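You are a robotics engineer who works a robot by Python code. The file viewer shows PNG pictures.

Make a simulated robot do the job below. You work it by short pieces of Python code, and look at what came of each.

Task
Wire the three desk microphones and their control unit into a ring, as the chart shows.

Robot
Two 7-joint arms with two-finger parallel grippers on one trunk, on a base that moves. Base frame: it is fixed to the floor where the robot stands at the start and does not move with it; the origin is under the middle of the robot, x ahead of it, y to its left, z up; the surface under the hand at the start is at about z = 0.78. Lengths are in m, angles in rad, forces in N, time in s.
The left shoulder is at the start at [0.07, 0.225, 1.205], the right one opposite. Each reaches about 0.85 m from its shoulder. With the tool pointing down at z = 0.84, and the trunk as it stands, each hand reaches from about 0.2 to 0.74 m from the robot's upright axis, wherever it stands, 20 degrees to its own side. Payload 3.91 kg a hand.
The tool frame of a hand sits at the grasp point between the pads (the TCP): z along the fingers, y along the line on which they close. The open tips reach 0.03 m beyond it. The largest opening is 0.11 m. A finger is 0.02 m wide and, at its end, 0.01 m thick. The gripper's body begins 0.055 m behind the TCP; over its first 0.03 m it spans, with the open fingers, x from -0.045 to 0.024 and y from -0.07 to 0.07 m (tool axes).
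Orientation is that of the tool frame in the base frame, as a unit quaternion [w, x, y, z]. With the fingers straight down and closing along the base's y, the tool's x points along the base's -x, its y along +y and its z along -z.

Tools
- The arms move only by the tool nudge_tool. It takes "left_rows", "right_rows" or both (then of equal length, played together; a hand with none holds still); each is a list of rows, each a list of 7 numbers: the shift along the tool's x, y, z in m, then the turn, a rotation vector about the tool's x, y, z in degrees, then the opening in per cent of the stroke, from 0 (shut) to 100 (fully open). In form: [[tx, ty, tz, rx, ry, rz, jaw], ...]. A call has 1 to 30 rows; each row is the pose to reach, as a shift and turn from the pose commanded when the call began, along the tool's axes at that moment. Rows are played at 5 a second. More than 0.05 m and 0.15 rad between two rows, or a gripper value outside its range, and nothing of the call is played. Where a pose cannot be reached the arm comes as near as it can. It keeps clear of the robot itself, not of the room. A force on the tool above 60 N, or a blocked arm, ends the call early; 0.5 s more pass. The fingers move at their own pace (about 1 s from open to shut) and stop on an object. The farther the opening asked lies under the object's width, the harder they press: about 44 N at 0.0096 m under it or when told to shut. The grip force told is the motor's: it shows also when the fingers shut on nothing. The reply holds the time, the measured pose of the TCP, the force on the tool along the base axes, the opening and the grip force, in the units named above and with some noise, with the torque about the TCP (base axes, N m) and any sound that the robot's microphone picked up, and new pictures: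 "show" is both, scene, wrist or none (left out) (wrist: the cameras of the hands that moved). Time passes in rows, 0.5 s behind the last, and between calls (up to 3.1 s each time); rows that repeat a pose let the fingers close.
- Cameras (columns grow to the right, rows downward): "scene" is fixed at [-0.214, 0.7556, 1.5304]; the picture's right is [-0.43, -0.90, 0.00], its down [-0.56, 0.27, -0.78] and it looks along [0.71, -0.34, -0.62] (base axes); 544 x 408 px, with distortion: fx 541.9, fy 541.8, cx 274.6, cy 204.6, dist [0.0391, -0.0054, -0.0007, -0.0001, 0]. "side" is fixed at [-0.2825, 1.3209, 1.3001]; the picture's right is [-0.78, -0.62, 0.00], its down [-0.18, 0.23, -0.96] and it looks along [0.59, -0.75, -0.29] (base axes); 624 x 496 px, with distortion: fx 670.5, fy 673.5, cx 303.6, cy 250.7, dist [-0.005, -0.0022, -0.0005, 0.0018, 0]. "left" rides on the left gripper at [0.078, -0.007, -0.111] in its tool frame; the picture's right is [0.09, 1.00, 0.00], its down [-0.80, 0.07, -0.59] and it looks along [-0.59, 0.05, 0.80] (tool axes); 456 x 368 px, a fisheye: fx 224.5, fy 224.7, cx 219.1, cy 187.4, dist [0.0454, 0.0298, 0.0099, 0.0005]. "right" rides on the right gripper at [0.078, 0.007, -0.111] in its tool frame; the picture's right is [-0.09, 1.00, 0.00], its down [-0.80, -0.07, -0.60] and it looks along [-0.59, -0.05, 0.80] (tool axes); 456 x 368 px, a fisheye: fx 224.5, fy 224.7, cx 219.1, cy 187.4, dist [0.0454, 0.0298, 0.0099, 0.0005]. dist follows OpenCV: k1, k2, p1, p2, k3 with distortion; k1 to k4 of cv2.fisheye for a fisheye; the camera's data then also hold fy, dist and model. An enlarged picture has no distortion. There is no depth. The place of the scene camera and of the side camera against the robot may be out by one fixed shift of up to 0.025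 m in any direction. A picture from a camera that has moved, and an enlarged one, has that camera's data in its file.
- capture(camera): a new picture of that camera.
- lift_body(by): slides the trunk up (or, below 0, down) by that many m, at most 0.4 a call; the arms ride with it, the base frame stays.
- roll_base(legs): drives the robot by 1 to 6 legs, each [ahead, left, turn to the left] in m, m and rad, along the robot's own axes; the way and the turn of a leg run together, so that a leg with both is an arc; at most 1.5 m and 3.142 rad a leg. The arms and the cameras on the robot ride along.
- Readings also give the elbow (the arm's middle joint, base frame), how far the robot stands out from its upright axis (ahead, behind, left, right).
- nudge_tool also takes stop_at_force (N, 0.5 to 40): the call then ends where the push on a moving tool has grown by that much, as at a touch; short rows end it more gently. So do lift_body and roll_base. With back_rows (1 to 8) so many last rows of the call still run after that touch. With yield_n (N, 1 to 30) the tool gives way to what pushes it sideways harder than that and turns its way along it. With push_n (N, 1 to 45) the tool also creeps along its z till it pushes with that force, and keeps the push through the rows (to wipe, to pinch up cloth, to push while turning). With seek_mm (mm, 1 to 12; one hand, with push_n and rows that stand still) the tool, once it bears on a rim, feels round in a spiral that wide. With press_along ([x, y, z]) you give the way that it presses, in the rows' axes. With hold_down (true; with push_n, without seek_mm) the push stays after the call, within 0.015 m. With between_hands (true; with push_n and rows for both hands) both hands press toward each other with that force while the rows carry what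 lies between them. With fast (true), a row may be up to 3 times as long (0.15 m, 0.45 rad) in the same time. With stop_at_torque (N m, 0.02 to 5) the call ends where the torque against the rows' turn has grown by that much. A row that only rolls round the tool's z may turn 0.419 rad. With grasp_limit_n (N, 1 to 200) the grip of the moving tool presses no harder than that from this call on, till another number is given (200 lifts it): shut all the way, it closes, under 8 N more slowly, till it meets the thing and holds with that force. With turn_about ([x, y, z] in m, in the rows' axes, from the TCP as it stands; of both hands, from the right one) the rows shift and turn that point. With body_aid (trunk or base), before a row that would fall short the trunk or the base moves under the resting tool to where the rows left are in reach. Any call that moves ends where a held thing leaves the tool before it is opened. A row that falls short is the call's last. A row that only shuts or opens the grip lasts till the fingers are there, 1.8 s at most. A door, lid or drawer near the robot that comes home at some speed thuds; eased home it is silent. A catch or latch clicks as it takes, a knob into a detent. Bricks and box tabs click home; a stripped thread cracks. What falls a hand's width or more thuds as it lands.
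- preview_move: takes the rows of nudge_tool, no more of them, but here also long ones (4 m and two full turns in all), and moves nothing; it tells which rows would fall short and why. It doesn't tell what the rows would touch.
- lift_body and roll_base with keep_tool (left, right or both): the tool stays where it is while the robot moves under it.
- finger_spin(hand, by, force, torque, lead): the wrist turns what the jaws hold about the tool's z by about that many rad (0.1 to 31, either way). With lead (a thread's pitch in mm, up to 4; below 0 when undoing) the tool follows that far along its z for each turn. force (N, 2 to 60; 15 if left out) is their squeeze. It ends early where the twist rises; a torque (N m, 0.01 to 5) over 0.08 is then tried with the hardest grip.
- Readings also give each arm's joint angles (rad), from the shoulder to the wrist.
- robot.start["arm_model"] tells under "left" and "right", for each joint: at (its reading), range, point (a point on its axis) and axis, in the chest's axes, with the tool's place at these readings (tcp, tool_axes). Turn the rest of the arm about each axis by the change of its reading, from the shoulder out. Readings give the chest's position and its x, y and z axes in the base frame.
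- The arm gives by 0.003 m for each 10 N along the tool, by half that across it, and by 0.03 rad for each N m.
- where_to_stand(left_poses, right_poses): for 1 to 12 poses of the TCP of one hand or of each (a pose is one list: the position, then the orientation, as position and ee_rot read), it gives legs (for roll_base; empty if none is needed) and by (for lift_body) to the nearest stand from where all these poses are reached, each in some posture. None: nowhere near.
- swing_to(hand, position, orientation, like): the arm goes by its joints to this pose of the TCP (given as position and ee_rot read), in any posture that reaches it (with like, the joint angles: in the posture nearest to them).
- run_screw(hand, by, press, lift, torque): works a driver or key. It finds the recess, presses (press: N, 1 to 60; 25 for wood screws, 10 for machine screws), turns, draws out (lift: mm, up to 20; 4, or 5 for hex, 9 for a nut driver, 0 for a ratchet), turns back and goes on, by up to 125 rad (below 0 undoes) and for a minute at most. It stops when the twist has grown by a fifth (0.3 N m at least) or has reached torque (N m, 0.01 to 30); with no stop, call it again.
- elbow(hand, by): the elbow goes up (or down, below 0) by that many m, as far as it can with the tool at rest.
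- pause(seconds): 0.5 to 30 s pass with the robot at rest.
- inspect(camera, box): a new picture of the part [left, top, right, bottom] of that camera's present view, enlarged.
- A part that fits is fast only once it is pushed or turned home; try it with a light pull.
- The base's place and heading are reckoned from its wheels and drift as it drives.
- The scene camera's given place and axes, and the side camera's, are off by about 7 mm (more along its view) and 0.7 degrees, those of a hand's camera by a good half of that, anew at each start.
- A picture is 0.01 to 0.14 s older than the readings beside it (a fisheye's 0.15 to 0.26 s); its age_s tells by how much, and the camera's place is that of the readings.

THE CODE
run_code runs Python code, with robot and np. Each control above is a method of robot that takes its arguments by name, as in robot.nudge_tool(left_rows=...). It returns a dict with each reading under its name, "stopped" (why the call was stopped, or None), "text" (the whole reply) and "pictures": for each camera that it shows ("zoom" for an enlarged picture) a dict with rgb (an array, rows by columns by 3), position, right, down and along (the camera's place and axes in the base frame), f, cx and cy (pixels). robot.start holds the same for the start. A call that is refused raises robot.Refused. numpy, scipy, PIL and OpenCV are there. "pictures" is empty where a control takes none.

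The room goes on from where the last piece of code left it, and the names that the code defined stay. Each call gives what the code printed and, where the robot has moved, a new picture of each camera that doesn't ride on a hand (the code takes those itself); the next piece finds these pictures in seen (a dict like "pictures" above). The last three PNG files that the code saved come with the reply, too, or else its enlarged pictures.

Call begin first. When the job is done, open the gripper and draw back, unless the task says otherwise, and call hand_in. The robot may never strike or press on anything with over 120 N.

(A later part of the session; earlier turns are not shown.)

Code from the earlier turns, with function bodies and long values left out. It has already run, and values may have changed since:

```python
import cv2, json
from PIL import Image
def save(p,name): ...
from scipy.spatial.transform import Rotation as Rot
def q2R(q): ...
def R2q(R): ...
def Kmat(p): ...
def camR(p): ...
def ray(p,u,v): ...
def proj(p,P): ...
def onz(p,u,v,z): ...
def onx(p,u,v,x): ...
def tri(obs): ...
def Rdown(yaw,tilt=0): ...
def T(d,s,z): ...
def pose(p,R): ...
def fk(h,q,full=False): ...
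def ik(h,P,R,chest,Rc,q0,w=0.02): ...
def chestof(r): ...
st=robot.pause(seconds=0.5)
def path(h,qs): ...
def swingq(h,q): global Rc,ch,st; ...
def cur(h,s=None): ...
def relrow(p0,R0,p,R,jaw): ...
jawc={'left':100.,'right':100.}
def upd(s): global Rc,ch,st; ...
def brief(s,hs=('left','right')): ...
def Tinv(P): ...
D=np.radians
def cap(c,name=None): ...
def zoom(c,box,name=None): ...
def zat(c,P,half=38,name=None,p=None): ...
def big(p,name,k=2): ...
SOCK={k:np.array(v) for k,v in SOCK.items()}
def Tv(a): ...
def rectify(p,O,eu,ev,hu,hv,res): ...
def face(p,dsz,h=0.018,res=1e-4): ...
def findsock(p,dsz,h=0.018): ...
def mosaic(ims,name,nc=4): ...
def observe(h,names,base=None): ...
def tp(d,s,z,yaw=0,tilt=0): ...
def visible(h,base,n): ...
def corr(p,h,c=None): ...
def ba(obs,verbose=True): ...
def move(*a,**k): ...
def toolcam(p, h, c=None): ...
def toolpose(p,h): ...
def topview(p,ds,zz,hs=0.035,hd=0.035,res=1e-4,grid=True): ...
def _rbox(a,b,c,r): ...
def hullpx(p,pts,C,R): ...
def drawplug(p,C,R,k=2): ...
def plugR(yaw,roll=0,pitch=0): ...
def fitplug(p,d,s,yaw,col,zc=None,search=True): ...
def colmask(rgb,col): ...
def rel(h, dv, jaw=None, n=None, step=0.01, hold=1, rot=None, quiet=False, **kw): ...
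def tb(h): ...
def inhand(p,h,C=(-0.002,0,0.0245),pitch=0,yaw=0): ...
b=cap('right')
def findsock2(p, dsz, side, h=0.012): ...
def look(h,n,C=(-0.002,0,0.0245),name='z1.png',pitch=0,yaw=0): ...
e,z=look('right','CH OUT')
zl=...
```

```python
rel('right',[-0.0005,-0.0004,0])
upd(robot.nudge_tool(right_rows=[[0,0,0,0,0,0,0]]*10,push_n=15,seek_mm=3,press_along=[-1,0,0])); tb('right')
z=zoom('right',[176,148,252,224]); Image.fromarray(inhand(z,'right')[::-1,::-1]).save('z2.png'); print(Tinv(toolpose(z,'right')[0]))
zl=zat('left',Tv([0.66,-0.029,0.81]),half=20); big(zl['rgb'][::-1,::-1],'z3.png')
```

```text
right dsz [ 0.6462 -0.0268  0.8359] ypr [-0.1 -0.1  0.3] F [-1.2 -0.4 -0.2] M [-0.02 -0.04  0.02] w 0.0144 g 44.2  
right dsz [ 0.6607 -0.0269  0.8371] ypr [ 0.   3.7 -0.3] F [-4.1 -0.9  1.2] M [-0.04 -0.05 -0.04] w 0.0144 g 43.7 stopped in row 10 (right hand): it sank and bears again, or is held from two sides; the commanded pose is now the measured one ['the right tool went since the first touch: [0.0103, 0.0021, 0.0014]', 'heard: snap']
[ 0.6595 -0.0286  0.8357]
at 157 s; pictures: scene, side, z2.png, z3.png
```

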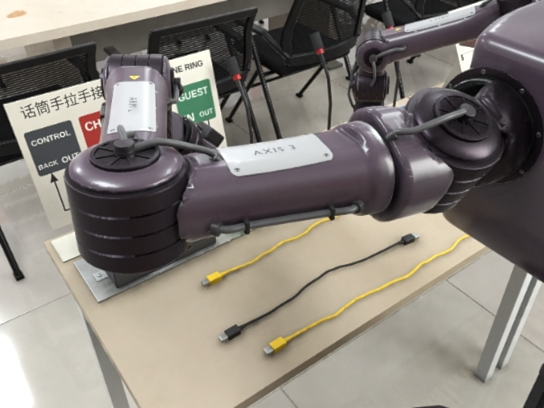

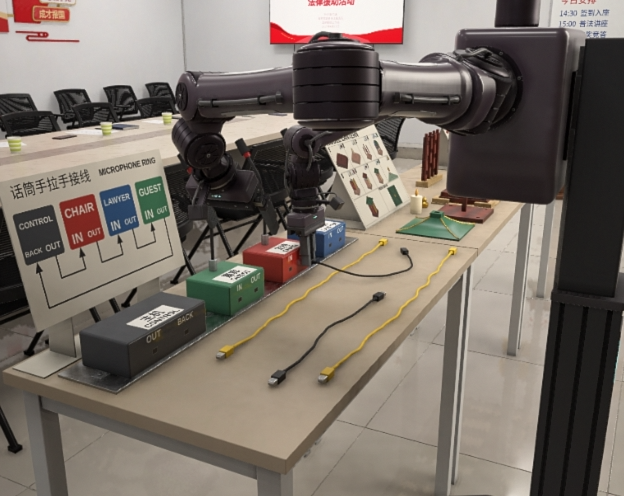

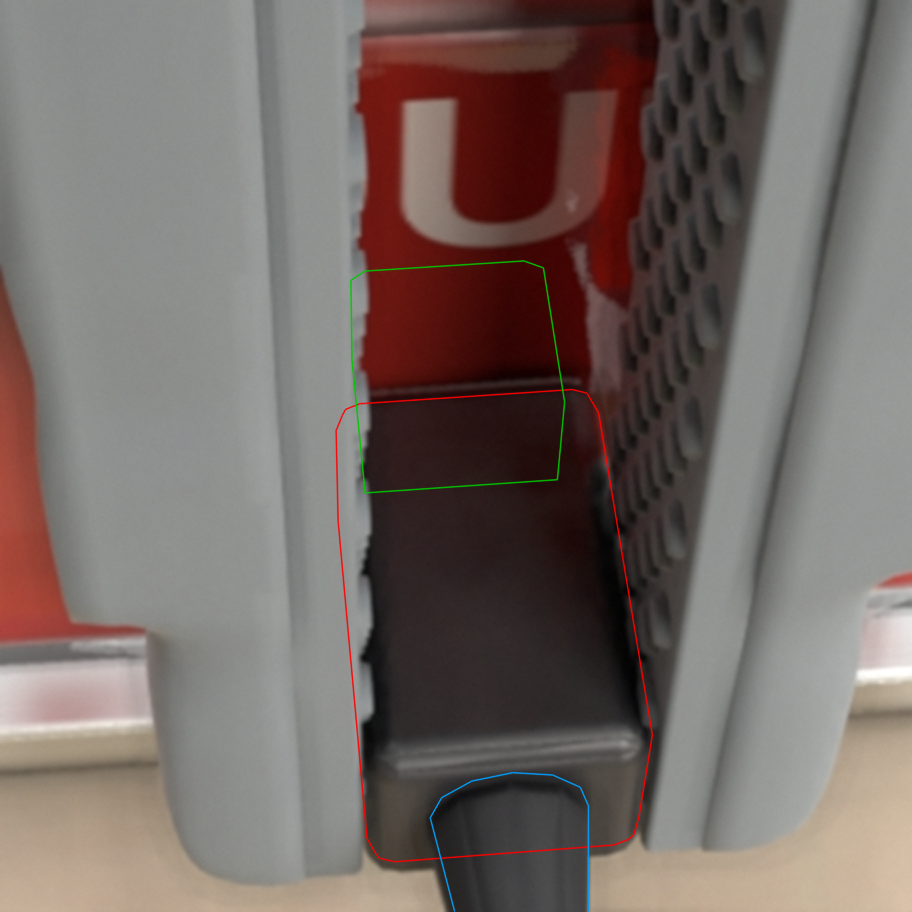

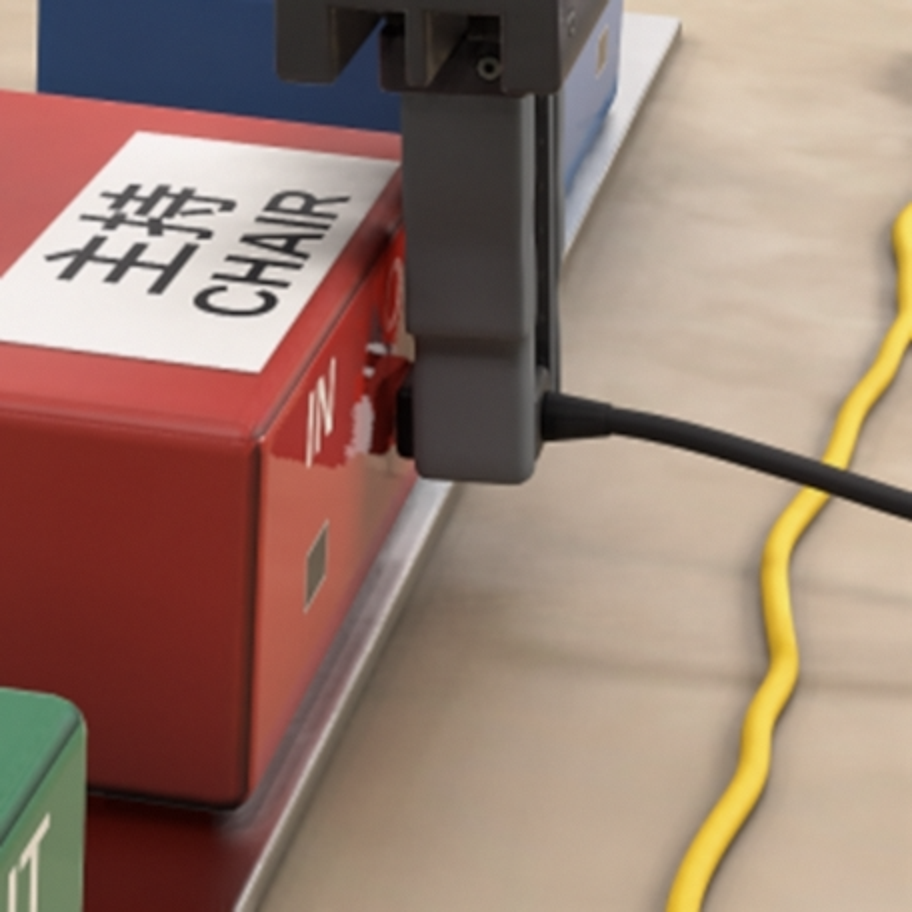

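```python
rel('right',[0,0,0],rot=[0,-3.5,0],n=4,turn_about=[-0.015,0,0.0245],hold=3)
rel('right',[0.003,0,0],step=0.0005,stop_at_force=10)
rel('right',[-0.003,0,0],step=0.0004,stop_at_force=3.5)
z=zoom('right',[176,148,252,224]); Image.fromarray(inhand(z,'right')[::-1,::-1]).save('z2.png'); print(Tinv(toolpose(z,'right')[0]))
```

```text
right dsz [ 0.6574 -0.0272  0.8366] ypr [-0.1  0.2 -0.1] F [-1.6  0.9 -0.2] M [ 0.02  0.02 -0.02] w 0.0144 g 44.0  
right dsz [ 0.6576 -0.0273  0.8368] ypr [ 0.   0.7 -0.2] F [-8.1  0.1  0.3] M [ 0.04  0.14 -0.05] w 0.0144 g 44.0  
right dsz [ 0.6575 -0.0272  0.8366] ypr [-0.2  0.5 -0.2] F [-1.7 -0.1 -0.2] M [-0.02  0.1  -0.03] w 0.0144 g 43.8  
[ 0.6582 -0.0276  0.8353]
at 163 s; pictures: scene, side, z2.png
```

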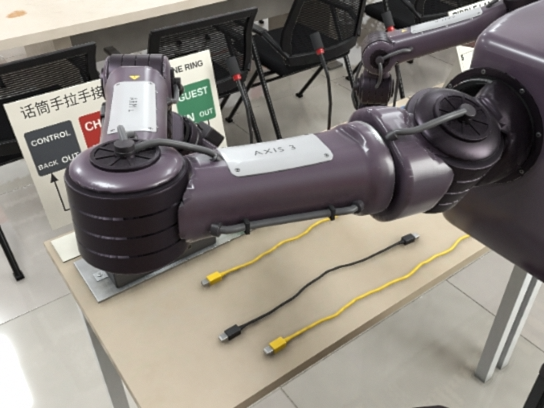

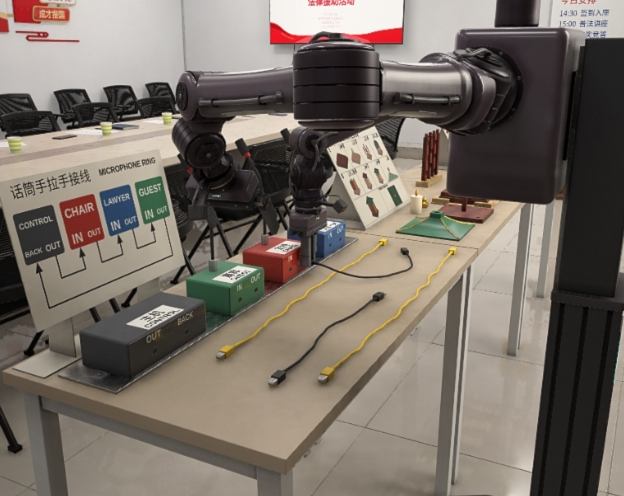

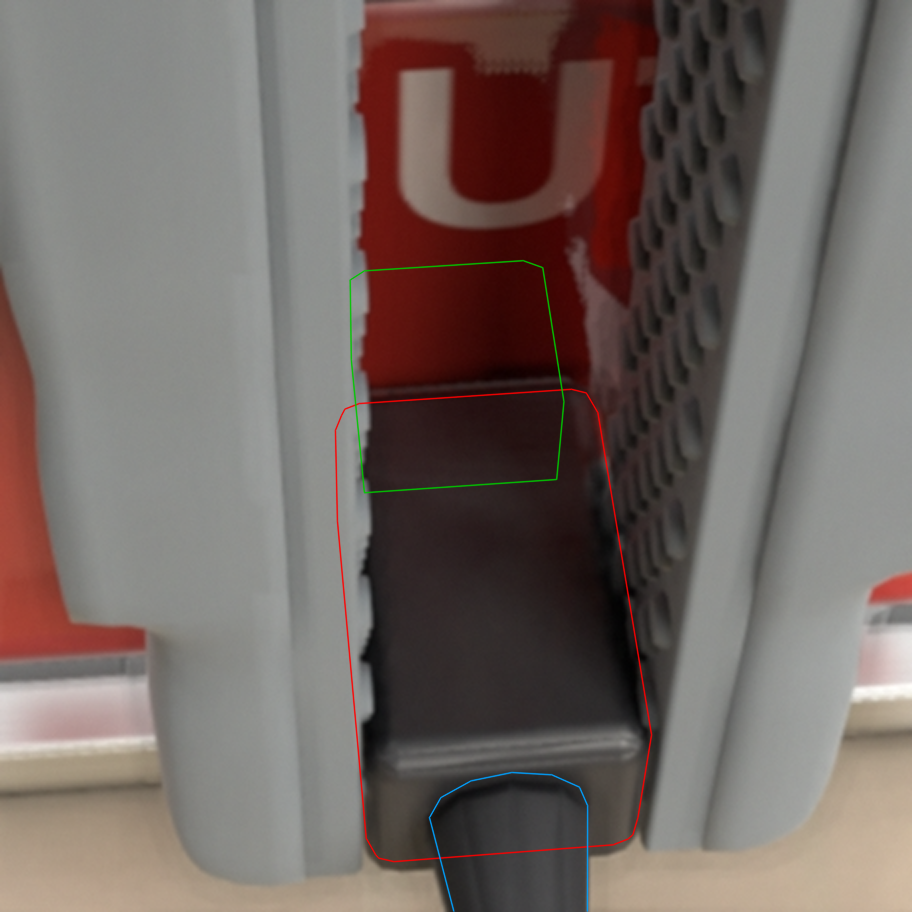

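```python
rel('right',[-0.0022,0,0],step=0.0004,hold=4)
print(Tinv(toolpose(cap('right'),'right')[0]))
rel('right',[0.0022,0,0],step=0.0005,hold=3)
rel('right',[0,0,0],jaw=30,hold=3)
rel('right',[-0.002,0,0.05],step=0.008)
z=zat('right',Tv([0.66,-0.029,0.81]),half=36); big(z['rgb'][::-1,::-1],'z1.png')
move(right=tp(0.57,-0.14,0.93,0,0),jaw=60)
b=cap('right'); big(b['rgb'][::-1,::-1],'right.png')
Image.fromarray(topview(corr(b,'right'),(0.53,-0.12),0.785,hs=0.3,hd=0.2,res=6e-4)).save('t.png')
```

```text
right dsz [ 0.6574 -0.0272  0.8365] ypr [0. 0. 0.] F [ 1.7 -1.1 -2. ] M [ 0.   -0.04 -0.02] w 0.0144 g 44.0  
[ 0.6578 -0.0271  0.8351]
right dsz [ 0.6574 -0.0272  0.8365] ypr [0.  0.1 0. ] F [-1.2  0.8  1. ] M [ 0.    0.   -0.03] w 0.0144 g 44.4  
right dsz [ 0.6581 -0.0262  0.8349] ypr [ 0.   0.1 -0.1] F [-1.5 -0.3 -0.2] M [-0.   -0.02  0.01] w 0.0329 g 0.0  
right dsz [ 0.6581 -0.0265  0.8862] ypr [ 0.   0.1 -0.1] F [ 0.1 -0.3 -0.2] M [-0.02 -0.03 -0.01] w 0.0329 g 0.0  
right: p=[ 0.5844 -0.0238  0.9299] z=[-0.002 -0.002 -1.   ] yaw=11.6 F=[-0.6, 0.6, -0.1] w=0.0659 g=0.1 q=[ 1.68  1.06 -1.9   1.9  -1.34 -0.02  2.4 ]
at 172 s; pictures: scene, side, z1.png, right.png, t.png
```

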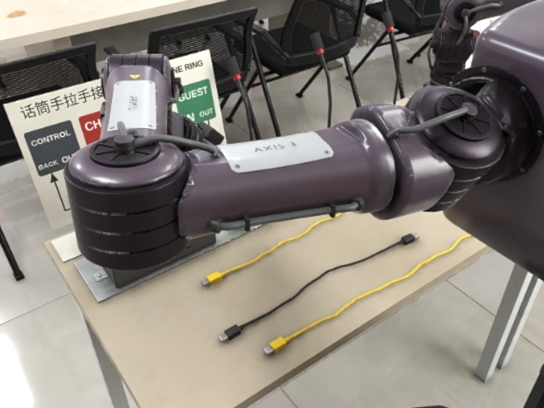

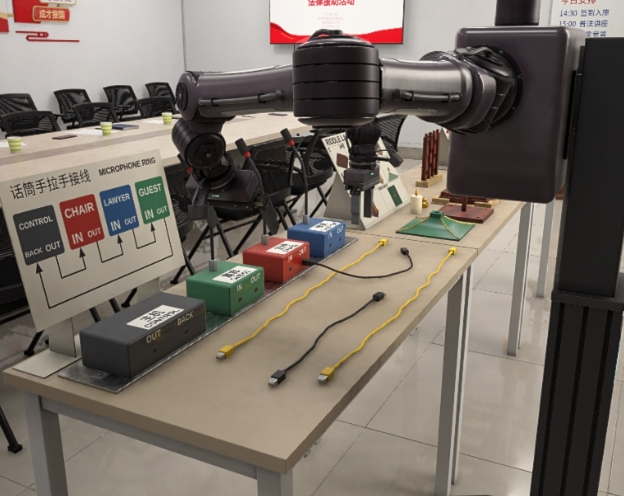

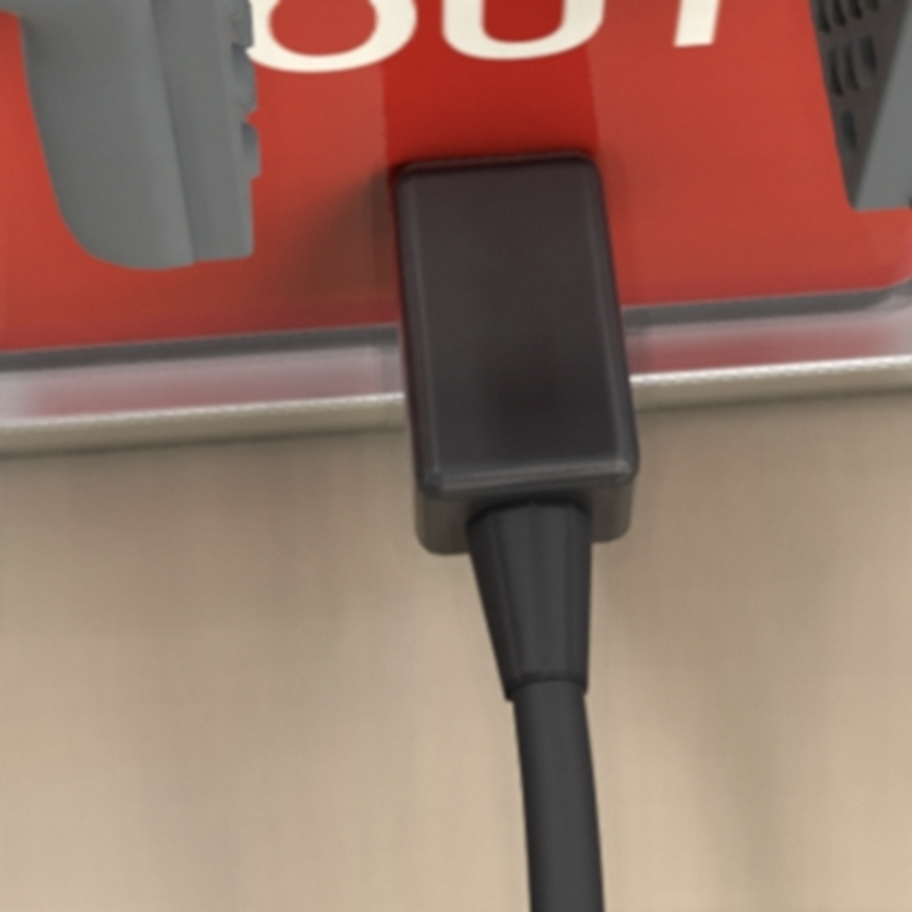

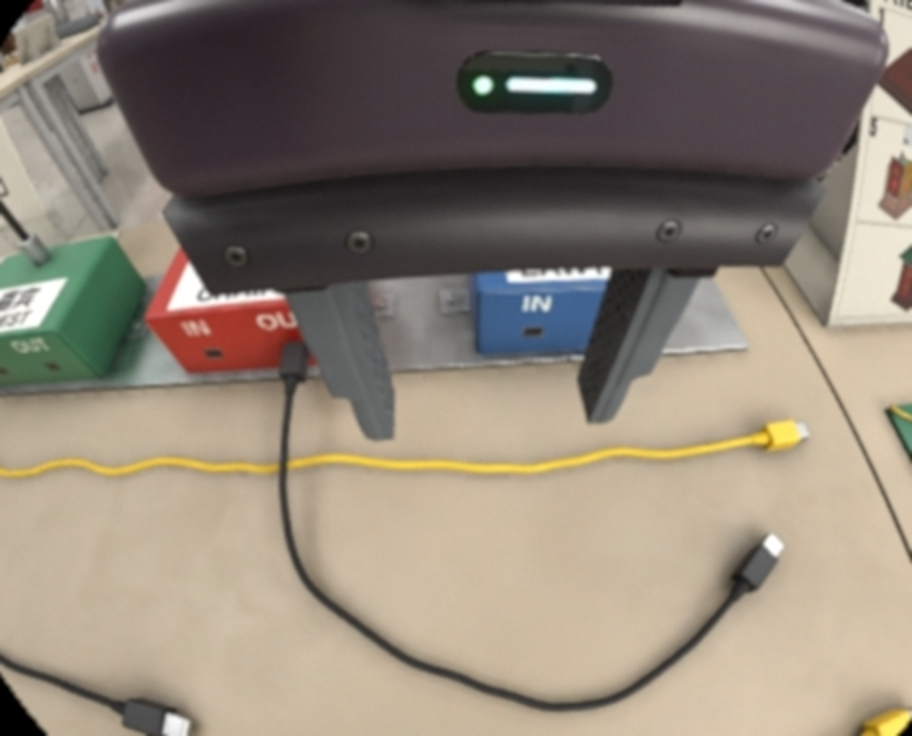

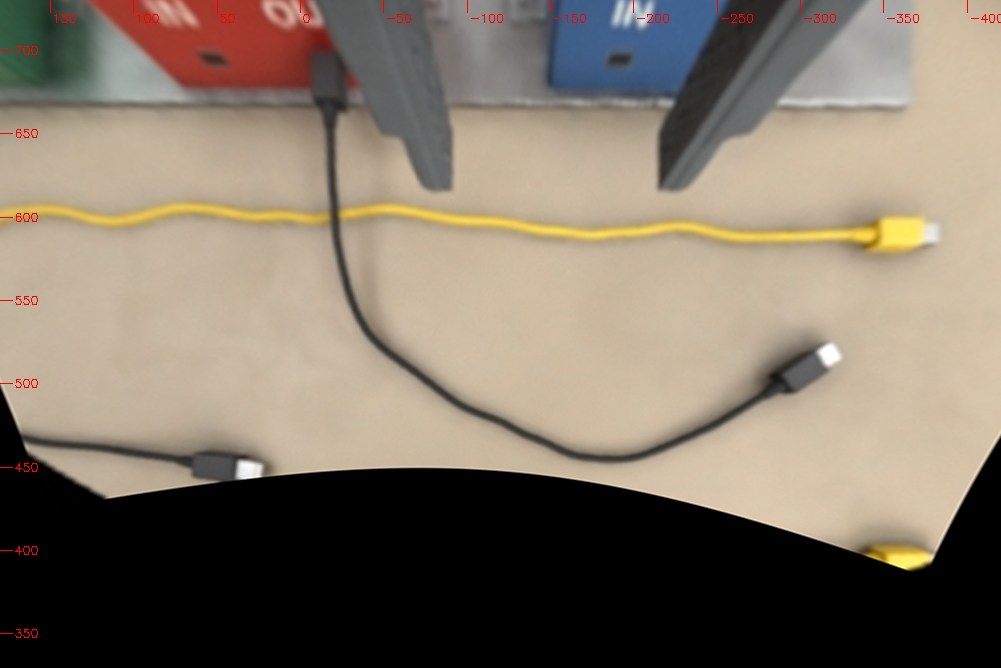

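```python
def prev(h,*poses):
    p0,R0=cur(h); r=robot.preview_move(**{h+'_rows':[relrow(p0,R0,P,R,jawc[h]) for P,R in poses]}); print(r['text']); return r['text']=='every row is in reach'
def seeplug(h,d,s,yaw,col,name='z1.png',half=34,search=True):
    b=corr(cap(h),h); z=zat(h,Tv([d,s,0.787]),half=half,p=b); r,im=fitplug(corr(z,h),d,s,yaw,col,search=search)
    Image.fromarray(im[::-1,::-1]).save(name); print('plug',np.round(r,4)); return r
for yw in (-57,-50,-45):
    if prev('right',tp(0.507,-0.30,0.86,yw,0),tp(0.507,-0.30,0.811,yw,0)): break
move(right=tp(0.507,-0.30,0.86,yw,0),jaw=32,hold=2)
pg=seeplug('right',0.507,-0.30,-57,'k')
```

```text
every row is in reach
right: p=[ 0.5578 -0.1941  0.8594] z=[-0.002  0.005 -1.   ] yaw=-45.4 F=[-0.1, 0.5, -0.1] w=0.0356 g=0.1 q=[ 1.49  1.46 -1.91  1.78 -1.16 -0.09  2.87]
plug [  0.5053  -0.2978 -56.6679]
at 174 s; pictures: scene, side, z1.png
```

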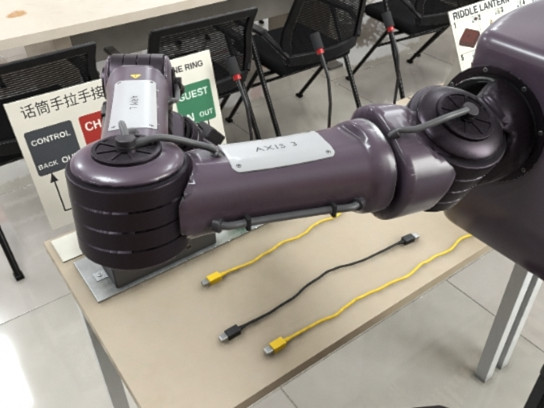

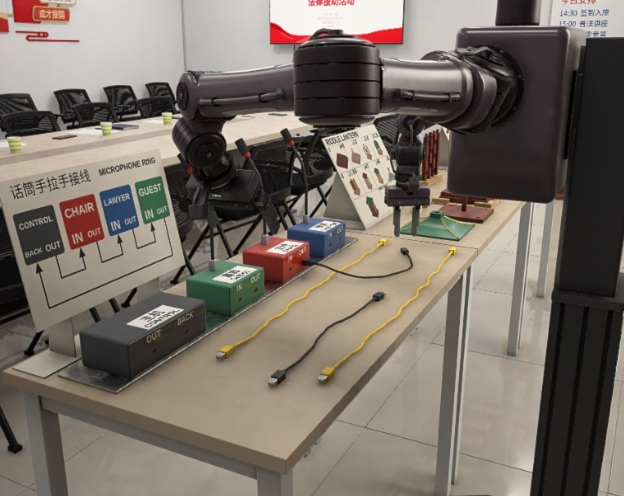

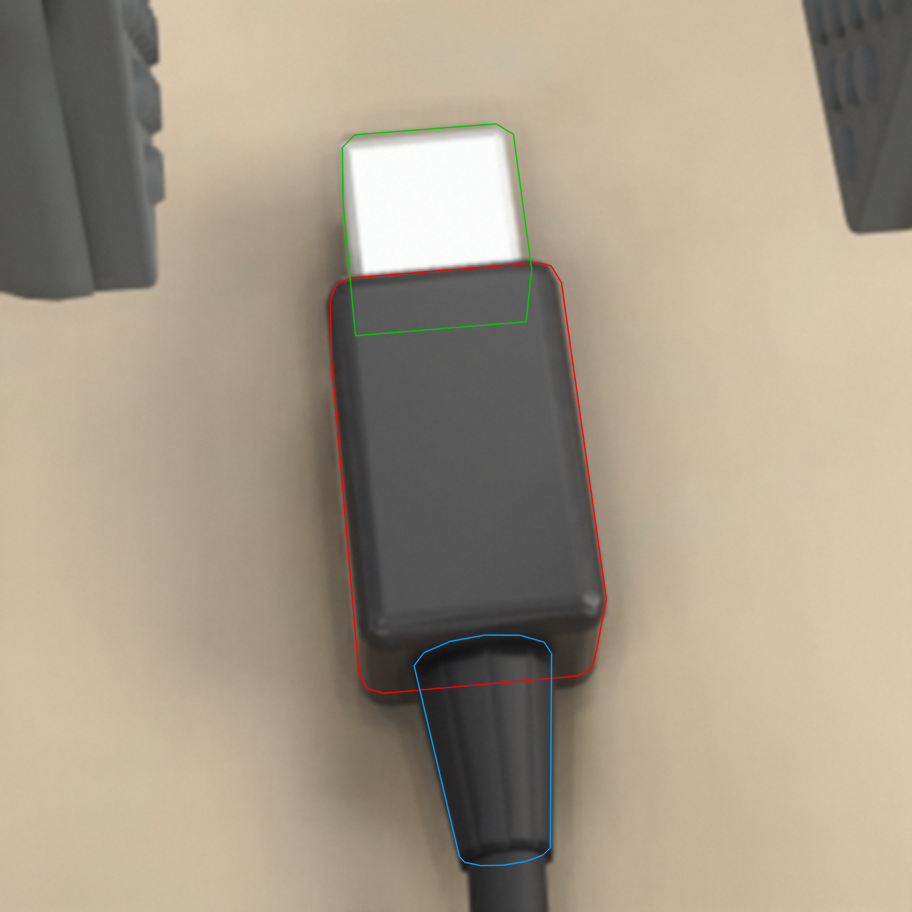

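```python
HB={'right':[172,125,252,205],'left':[186,125,266,205]}
def grab(h,pg,col,yaw=None,jaw=30,back=0.002,lift=0.025,name='m.png'):
    d,s,py=pg; yaw=py if yaw is None else yaw; ax=np.array([np.cos(D(py)),np.sin(D(py))])
    g=np.array([d,s])-back*ax
    move(**{h:tp(g[0],g[1],0.835,yaw,0)},jaw=jaw,quiet=True)
    move(**{h:tp(g[0],g[1],0.819,yaw,0)},quiet=True,step=0.006,stop_at_force=5)
    assert not st['stopped']
    rel(h,[0,0,-0.012],step=0.001,stop_at_force=3)
    assert cur(h)[0][2]<0.8125,'touched high'
    z=zoom(h,HB[h]); r,im=fitplug(corr(z,h),d,s,py,col,search=False); Pt=Tinv(toolpose(z,h)[0])
    e=np.array(r[:2])-back*ax-Pt[:2]; print('plug',np.round(r,4),'corr',e); assert np.linalg.norm(e)<0.005
    rel(h,[e[0],e[1],0.0012],quiet=True)
    rel(h,[0,0,0],jaw=0,hold=4,quiet=True)
    rel(h,[0,0,lift],step=0.005)
    z=zoom(h,HB[h]); mosaic([im[::-1,::-1],inhand(z,h)[::-1,::-1]],name,2); return z
z=grab('right',pg,'k')
```

```text
right dsz [ 0.5052 -0.2975  0.8103] ypr [-56.9  -0.3  -0. ] F [-0.2  0.2  0.4] M [ 0.    0.02 -0.01] w 0.0326 g 0.1 stopped in row 11 (right hand): the force on the tool changed by as much as was asked 
plug [  0.5057  -0.2971 -56.7884] corr [-0.0008  0.0022]
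right dsz [ 0.505  -0.2931  0.8362] ypr [-56.9  -0.1   0. ] F [ 0.2  0.3 -0.6] M [-0.   -0.02 -0.01] w 0.0148 g 44.3
at 184 s; pictures: scene, side, m.png
```

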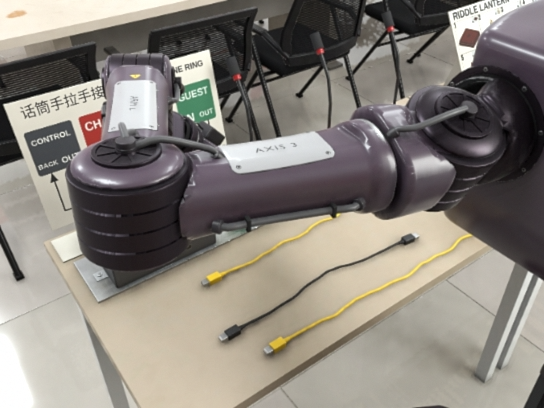

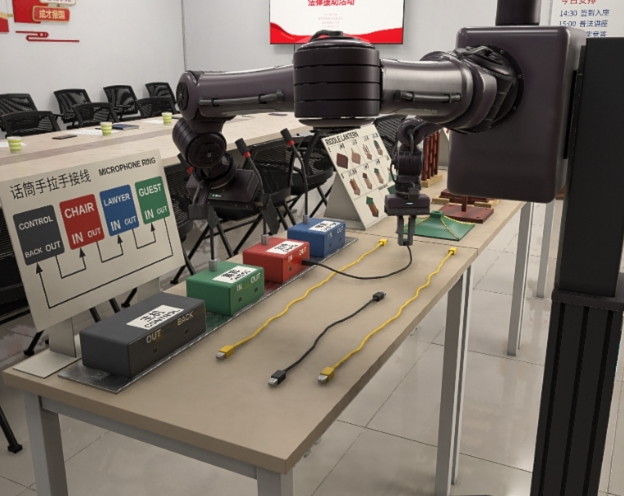

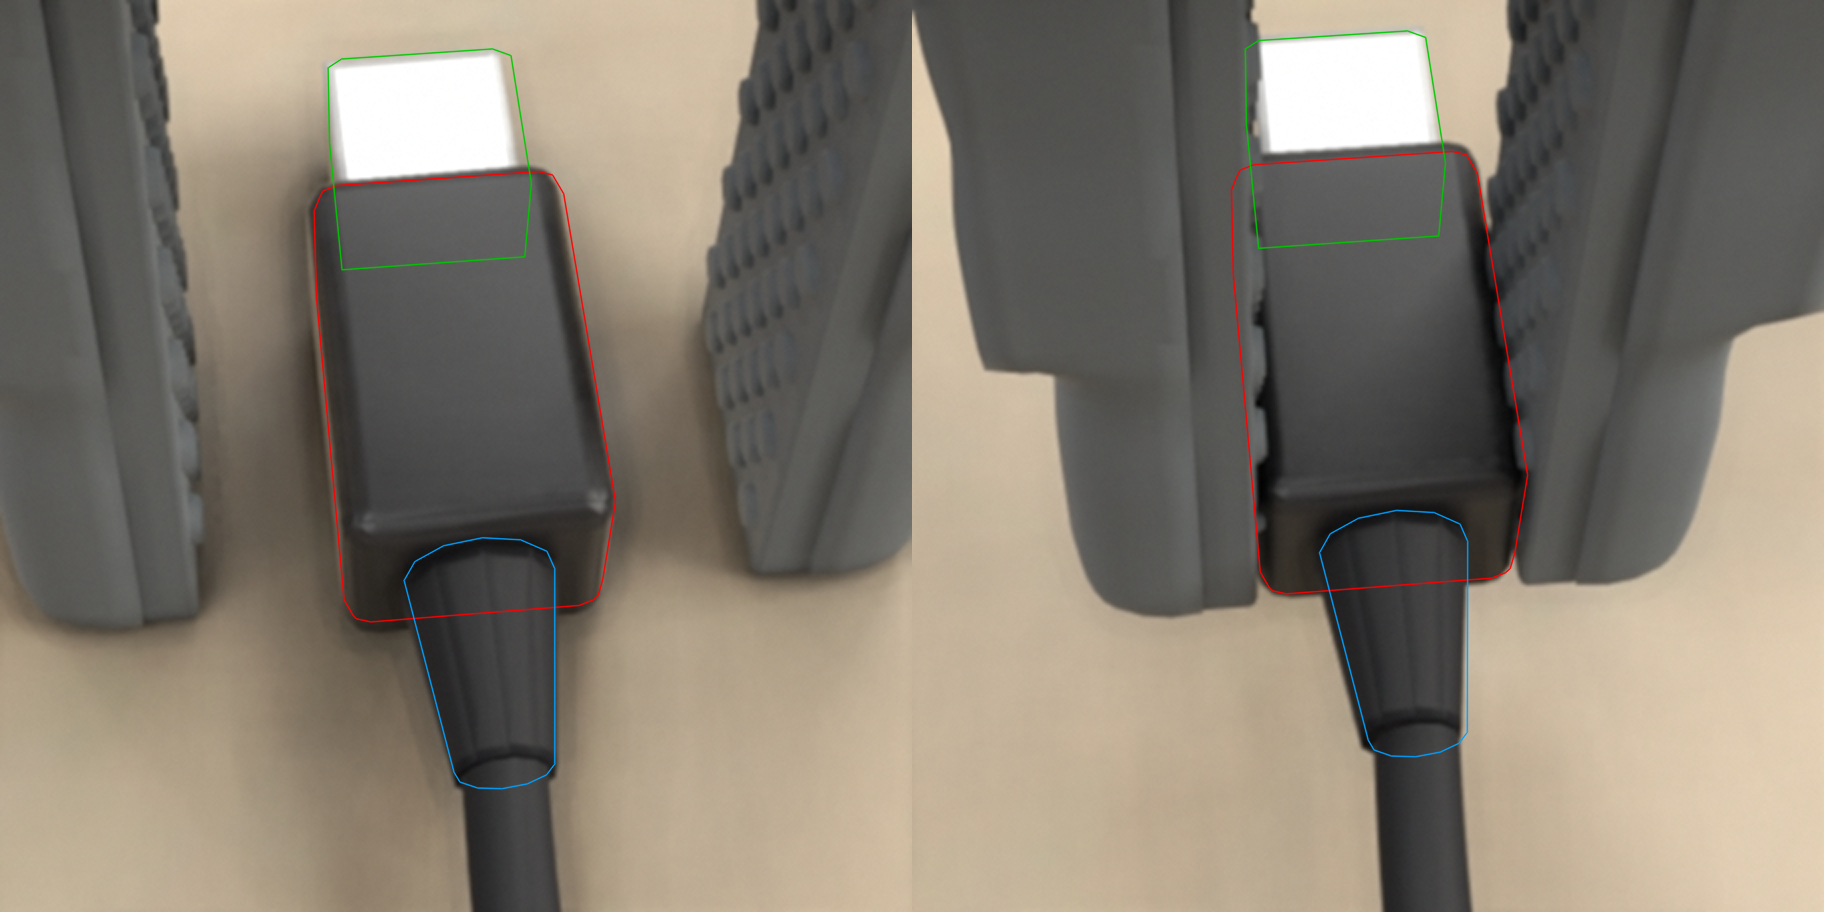

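```python
def align(h,n,C=(-0.002,0,0.0245),gap=0.008,**k):
    S=SOCK[n]; move(**{h:tp(S[0]-gap-0.0245+C[0]-0.002,S[1],0.8102+C[2],0,0)},step=0.008,hold=3,quiet=True,stop_at_force=8); tb(h)
    for i in range(4):
        e,z=look(h,n,C,**k)
        if abs(e[1])<0.0004 and abs(e[2])<0.0005 and i>0: break
        assert np.abs(e[1:]).max()<0.006
        rel(h,[e[0]-gap,e[1],e[2]],hold=2,quiet=True)
    return e
move(right=tp(0.58,-0.22,0.84,-10,0),step=0.015,astep=0.08)
move(right=tp(0.62,-0.184,0.836,0,0),step=0.015,astep=0.08)
e=align('right','L IN',C=(-0.0022,0,0.0245))
```

```text
right: p=[ 0.6104 -0.1009  0.8407] z=[-0.004 -0.    -1.   ] yaw=1.6 F=[-0.3, 0.1, -0.7] w=0.0148 g=44.3 q=[ 1.56  1.11 -2.04  1.66 -1.1  -0.04  2.29]
right: p=[ 0.6459 -0.055   0.8362] z=[ 0.002 -0.002 -1.   ] yaw=11.6 F=[-0.1, -0.2, -0.7] w=0.0148 g=44.0 q=[ 1.54  0.93 -2.02  1.53 -1.09 -0.01  2.18]
right dsz [ 0.6342 -0.1852  0.8343] ypr [ 0.1 -0.1 -0.1] F [-0.2  0.5 -0.3] M [0.02 0.03 0.01] w 0.0148 g 44.0  
tip [ 0.661  -0.1849  0.8095] | sock [ 0.6723 -0.1831  0.8108] [64.24  9.76] diff mm [11.3  1.7  1.3]
tip [ 0.666  -0.1843  0.8113] | sock [ 0.6723 -0.1829  0.8132] [60.93  9.6 ] diff mm [6.3 1.3 1.9]
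tip [ 0.6626 -0.1816  0.8127] | sock [ 0.6723 -0.1831  0.8098] [61.2   9.82] diff mm [ 9.7 -1.5 -3. ]
tip [ 0.6657 -0.1844  0.8082] | sock [ 0.6723 -0.1839  0.8112] [78.43  9.63] diff mm [6.6 0.5 2.9]
at 192 s; pictures: scene, side, z1.png
```

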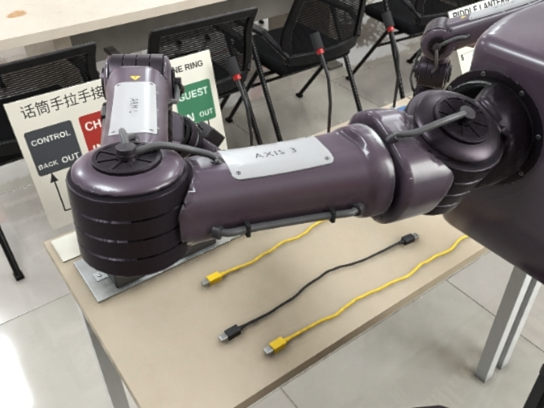

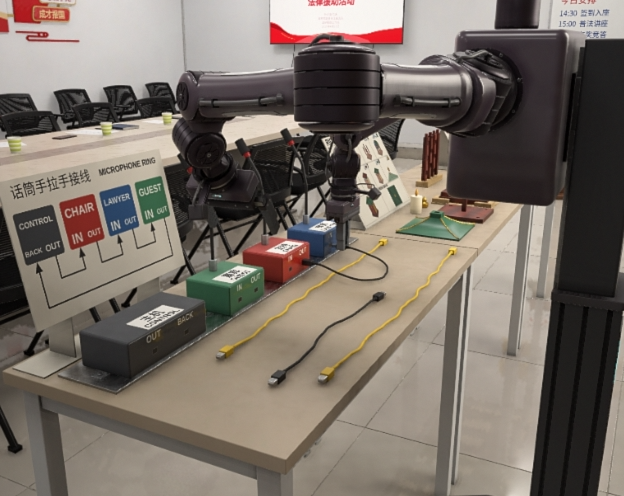

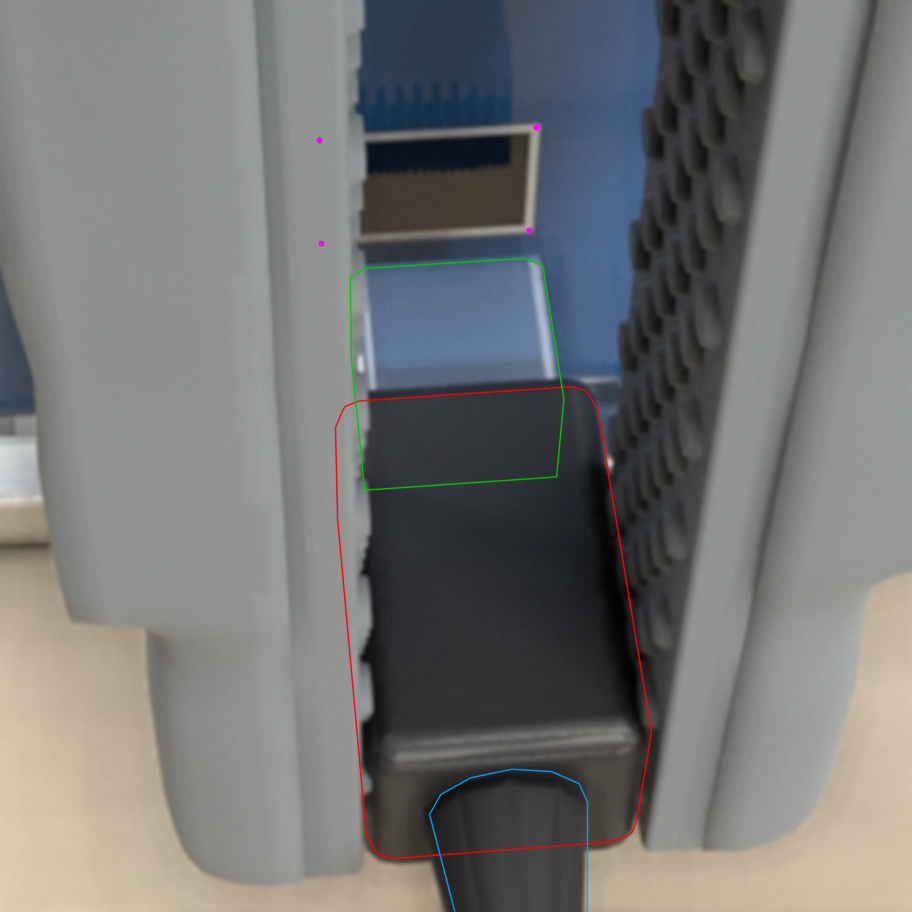

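```python
def look(h,n,C=(-0.002,0,0.0245),name='z1.png',pitch=0,yaw=0,size=9.70):
    box=[176,148,252,224] if h=='right' else [186,148,262,224]
    z=zoom(h,box); zc=corr(z,h); P,info=findsock2(zc,SOCK[n],1 if h=='right' else -1)
    o=Tinv(zc['position']); P0=P; P=o+(P-o)*size/info[1]
    Pt,Rt=toolpose(z,h); Rp=Rdown(0).T@Rot.from_euler('ZY',[D(yaw),D(pitch)]).as_matrix(); tip=Tinv(Pt+Rt@(np.array(C)+Rp@[0.0245,0,0]))
    print('tip',tip,'| sock',P,np.round(info,2),'diff mm',np.round((P-tip)*1000,1),'(plane only',np.round((P0-tip)*1000,1),')')
    im=inhand(z,h,C,pitch,yaw)
    for q in [P+[0,a*0.00686,b*0.00485] for a in(-1,1) for b in(-1,1)]:
        u,v=(proj(zc,Tv(q))[0]+0.5)*2-0.5; cv2.circle(im,(int(u),int(v)),3,(255,0,255),-1)
    Image.fromarray(im[::-1,::-1]).save(name); return P-tip,z
def fine(h,n,C,gap=0.008,**k):
    for i in range(4):
        e,z=look(h,n,C,**k)
        assert np.abs(e[1:]).max()<0.006 and abs(e[0]-gap)<0.008
        if abs(e[1])<0.0004 and abs(e[2])<0.0005: break
        rel(h,[e[0]-gap,e[1]*0.9,e[2]*0.9],hold=2,quiet=True); e=np.array([gap,0,0])
    return e
def align(h,n,C=(-0.002,0,0.0245),gap=0.008,**k):
    S=SOCK[n]; move(**{h:tp(S[0]-gap-0.0245+C[0]-0.001,S[1],0.8102+C[2],0,0)},step=0.008,hold=3,quiet=True,stop_at_force=8); tb(h)
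    return fine(h,n,C,gap,**k)
Cc=(-0.0022,0,0.0245)
e=fine('right','L IN',Cc)
rel('right',[e[0]+0.016,0,0],step=0.001,stop_at_force=13)
z=zoom('right',[176,148,252,224]); Image.fromarray(inhand(z,'right',Cc)[::-1,::-1]).save('z2.png'); print(Tinv(toolpose(z,'right')[0]))
```

```text
tip [ 0.6643 -0.1832  0.8124] | sock [ 0.6732 -0.1845  0.8102] [55.27  9.63] diff mm [ 8.8 -1.2 -2.1] (plane only [ 8.  -1.1 -1.2] )
tip [ 0.6648 -0.1843  0.8099] | sock [ 0.6725 -0.1842  0.8106] [64.94  9.68] diff mm [7.7 0.1 0.7] (plane only [7.4 0.1 0.9] )
tip [ 0.6646 -0.1837  0.8122] | sock [ 0.6722 -0.1836  0.8121] [58.8   9.71] diff mm [ 7.6  0.1 -0. ] (plane only [ 7.7  0.  -0.2] )
right dsz [ 0.6541 -0.1821  0.8369] ypr [0.2 0.6 0.1] F [-0.   1.3  1.6] M [0.04 0.   0.01] w 0.0148 g 44.3 stopped in row 24 (right hand): the force on the tool changed by as much as was asked 
[ 0.6546 -0.1853  0.8365]
at 199 s; pictures: scene, side, z1.png, z2.png
```

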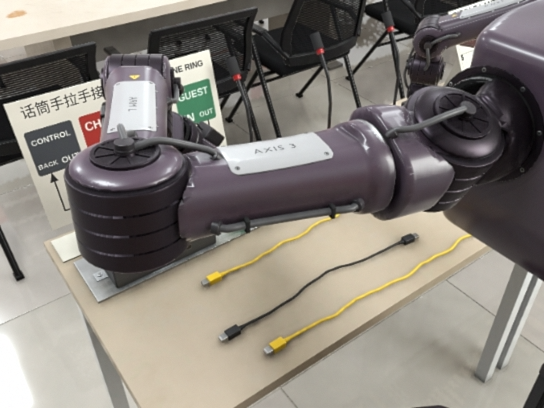

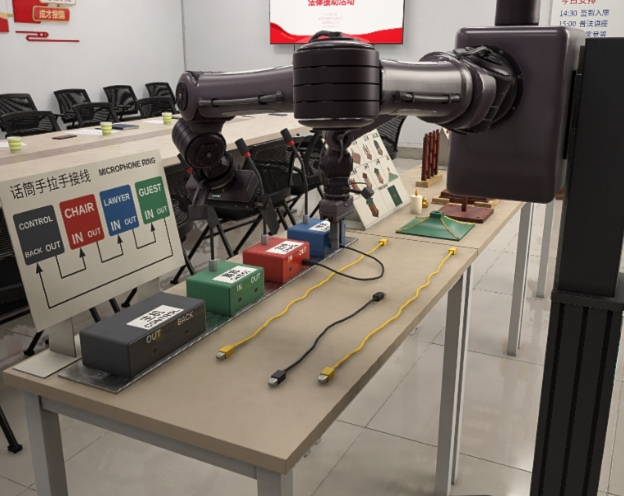

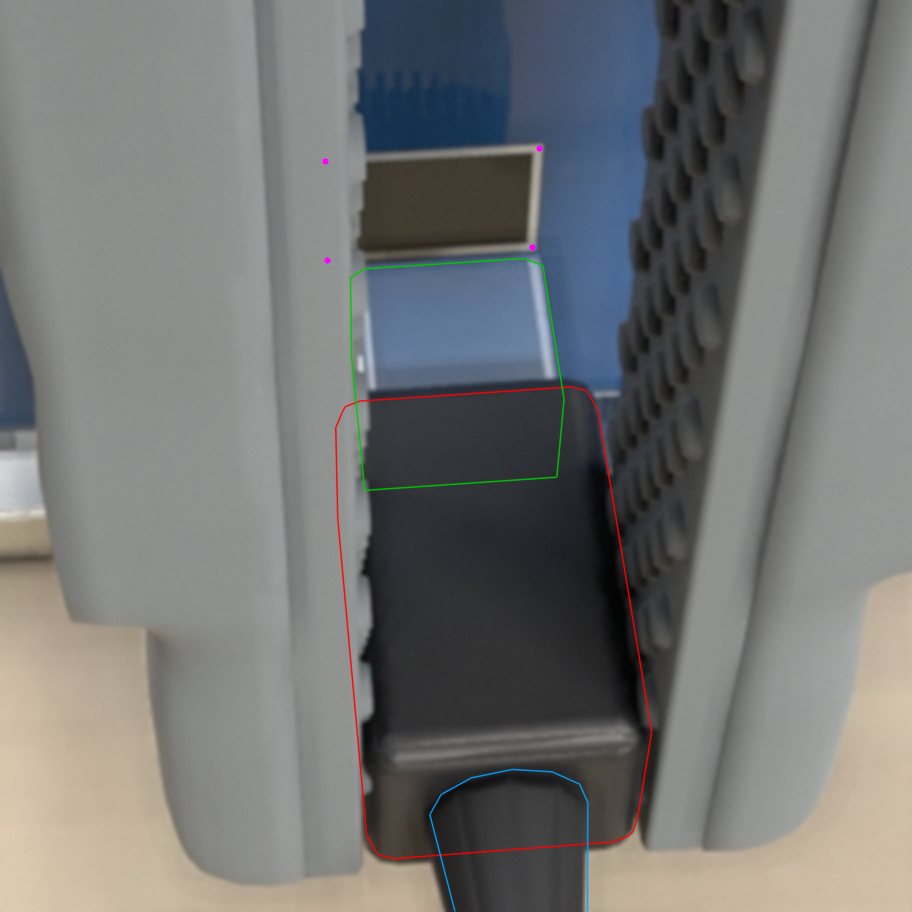

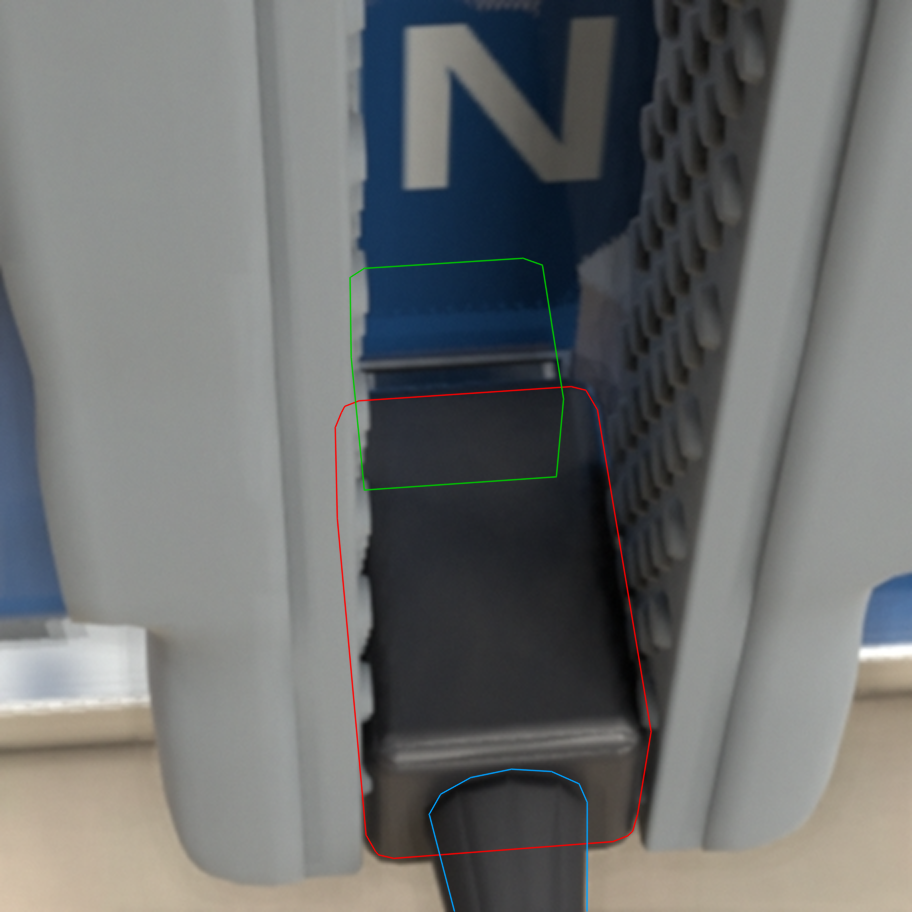

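```python
rel('right',[0.011,0,0],step=0.0007,stop_at_force=20)
z=zoom('right',[176,148,252,224]); Image.fromarray(inhand(z,'right',Cc)[::-1,::-1]).save('z2.png'); print(Tinv(toolpose(z,'right')[0]))
```

```text
right dsz [ 0.6558 -0.184   0.8364] ypr [0.  1.  0.1] F [-16.8   3.    5.1] M [0.09 0.24 0.05] w 0.0148 g 44.2  ['heard: snap']
[ 0.6561 -0.1848  0.837 ]
at 202 s; pictures: scene, side, z2.png
```

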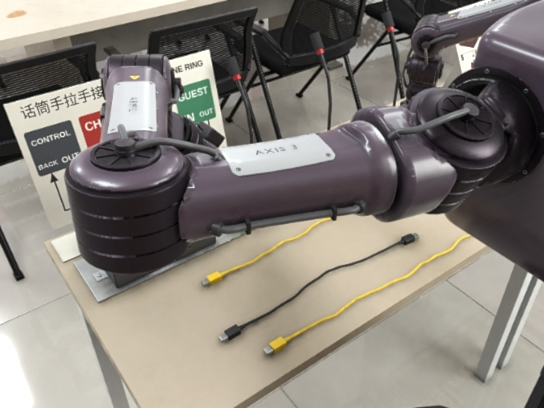

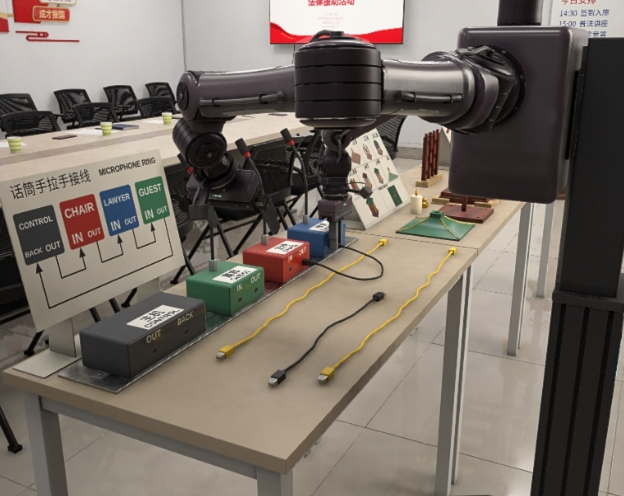

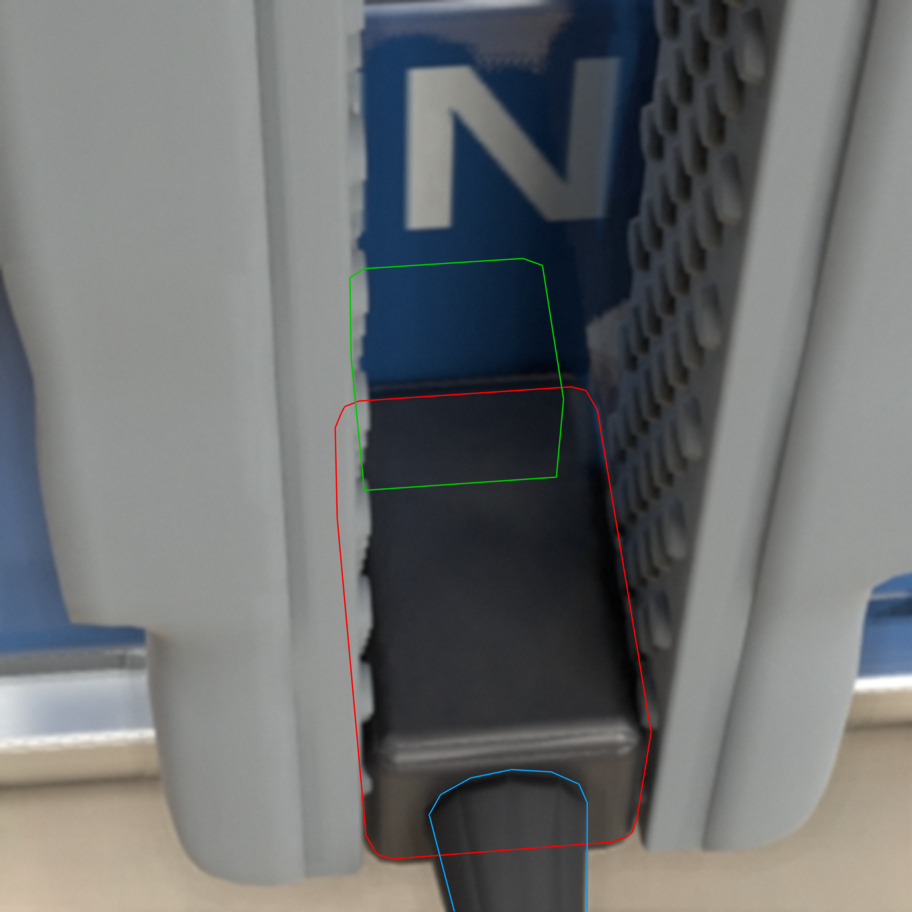

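```python
def Fd(h): return Tinv(st[h+'_contact_force'])
def setforce(h,fd,tol=0.9):
    for i in range(5):
        F=Fd(h); er=F[0]-fd
        if abs(er)<tol and i>0: break
        rel(h,[np.clip(er*0.00042,-0.008,0.004),0,0],step=0.001,hold=4,quiet=True)
        if 'heard' in st['text']: tb(h)
    tb(h)
def release(h,jaw=28):
    setforce(h,0); d0=Tinv(cur(h)[0])[0]
    setforce(h,2.5); print('moved under pull mm',(Tinv(cur(h)[0])[0]-d0)*1000)
    setforce(h,-1.0)
    rel(h,[0,0,0],jaw=jaw,hold=3,quiet=True)
    rel(h,[-0.002,0,0.05],step=0.008)
release('right')
z=zat('right',Tv([0.66,-0.184,0.81]),half=36); big(z['rgb'][::-1,::-1],'z1.png')
move(right=tp(0.58,-0.17,0.97,0,0),jaw=100)
b=cap('right'); Image.fromarray(topview(corr(b,'right'),(0.53,-0.12),0.785,hs=0.35,hd=0.2,res=7e-4)).save('t.png')
```

```text
right dsz [ 0.6554 -0.184   0.836 ] ypr [0. 0. 0.] F [0.2 2.9 0. ] M [ 0.04 -0.03  0.04] w 0.0148 g 44.1  
right dsz [ 0.6553 -0.1839  0.8359] ypr [ 0.  -0.1 -0.1] F [2.1 1.1 1.6] M [ 0.05 -0.05  0.07] w 0.0148 g 43.9  
moved under pull mm -0.07813972470460673
right dsz [ 0.6554 -0.1839  0.836 ] ypr [-0.1  0.  -0.1] F [-1.5  1.8  2. ] M [ 0.08 -0.05  0.02] w 0.0148 g 43.8  
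right dsz [ 0.6555 -0.1828  0.8867] ypr [-0.2 -0.   0.1] F [0.  0.2 0.2] M [-0.02 -0.03  0.03] w 0.0308 g 0.0  
right: p=[ 0.6027 -0.0526  0.9699] z=[ 0.004  0.    -1.   ] yaw=11.5 F=[-0.6, 0.1, 0.2] w=0.11 g=0.0 q=[ 1.9   1.09 -2.04  1.88 -1.35  0.08  2.33]
at 218 s; pictures: scene, side, z1.png, t.png
```

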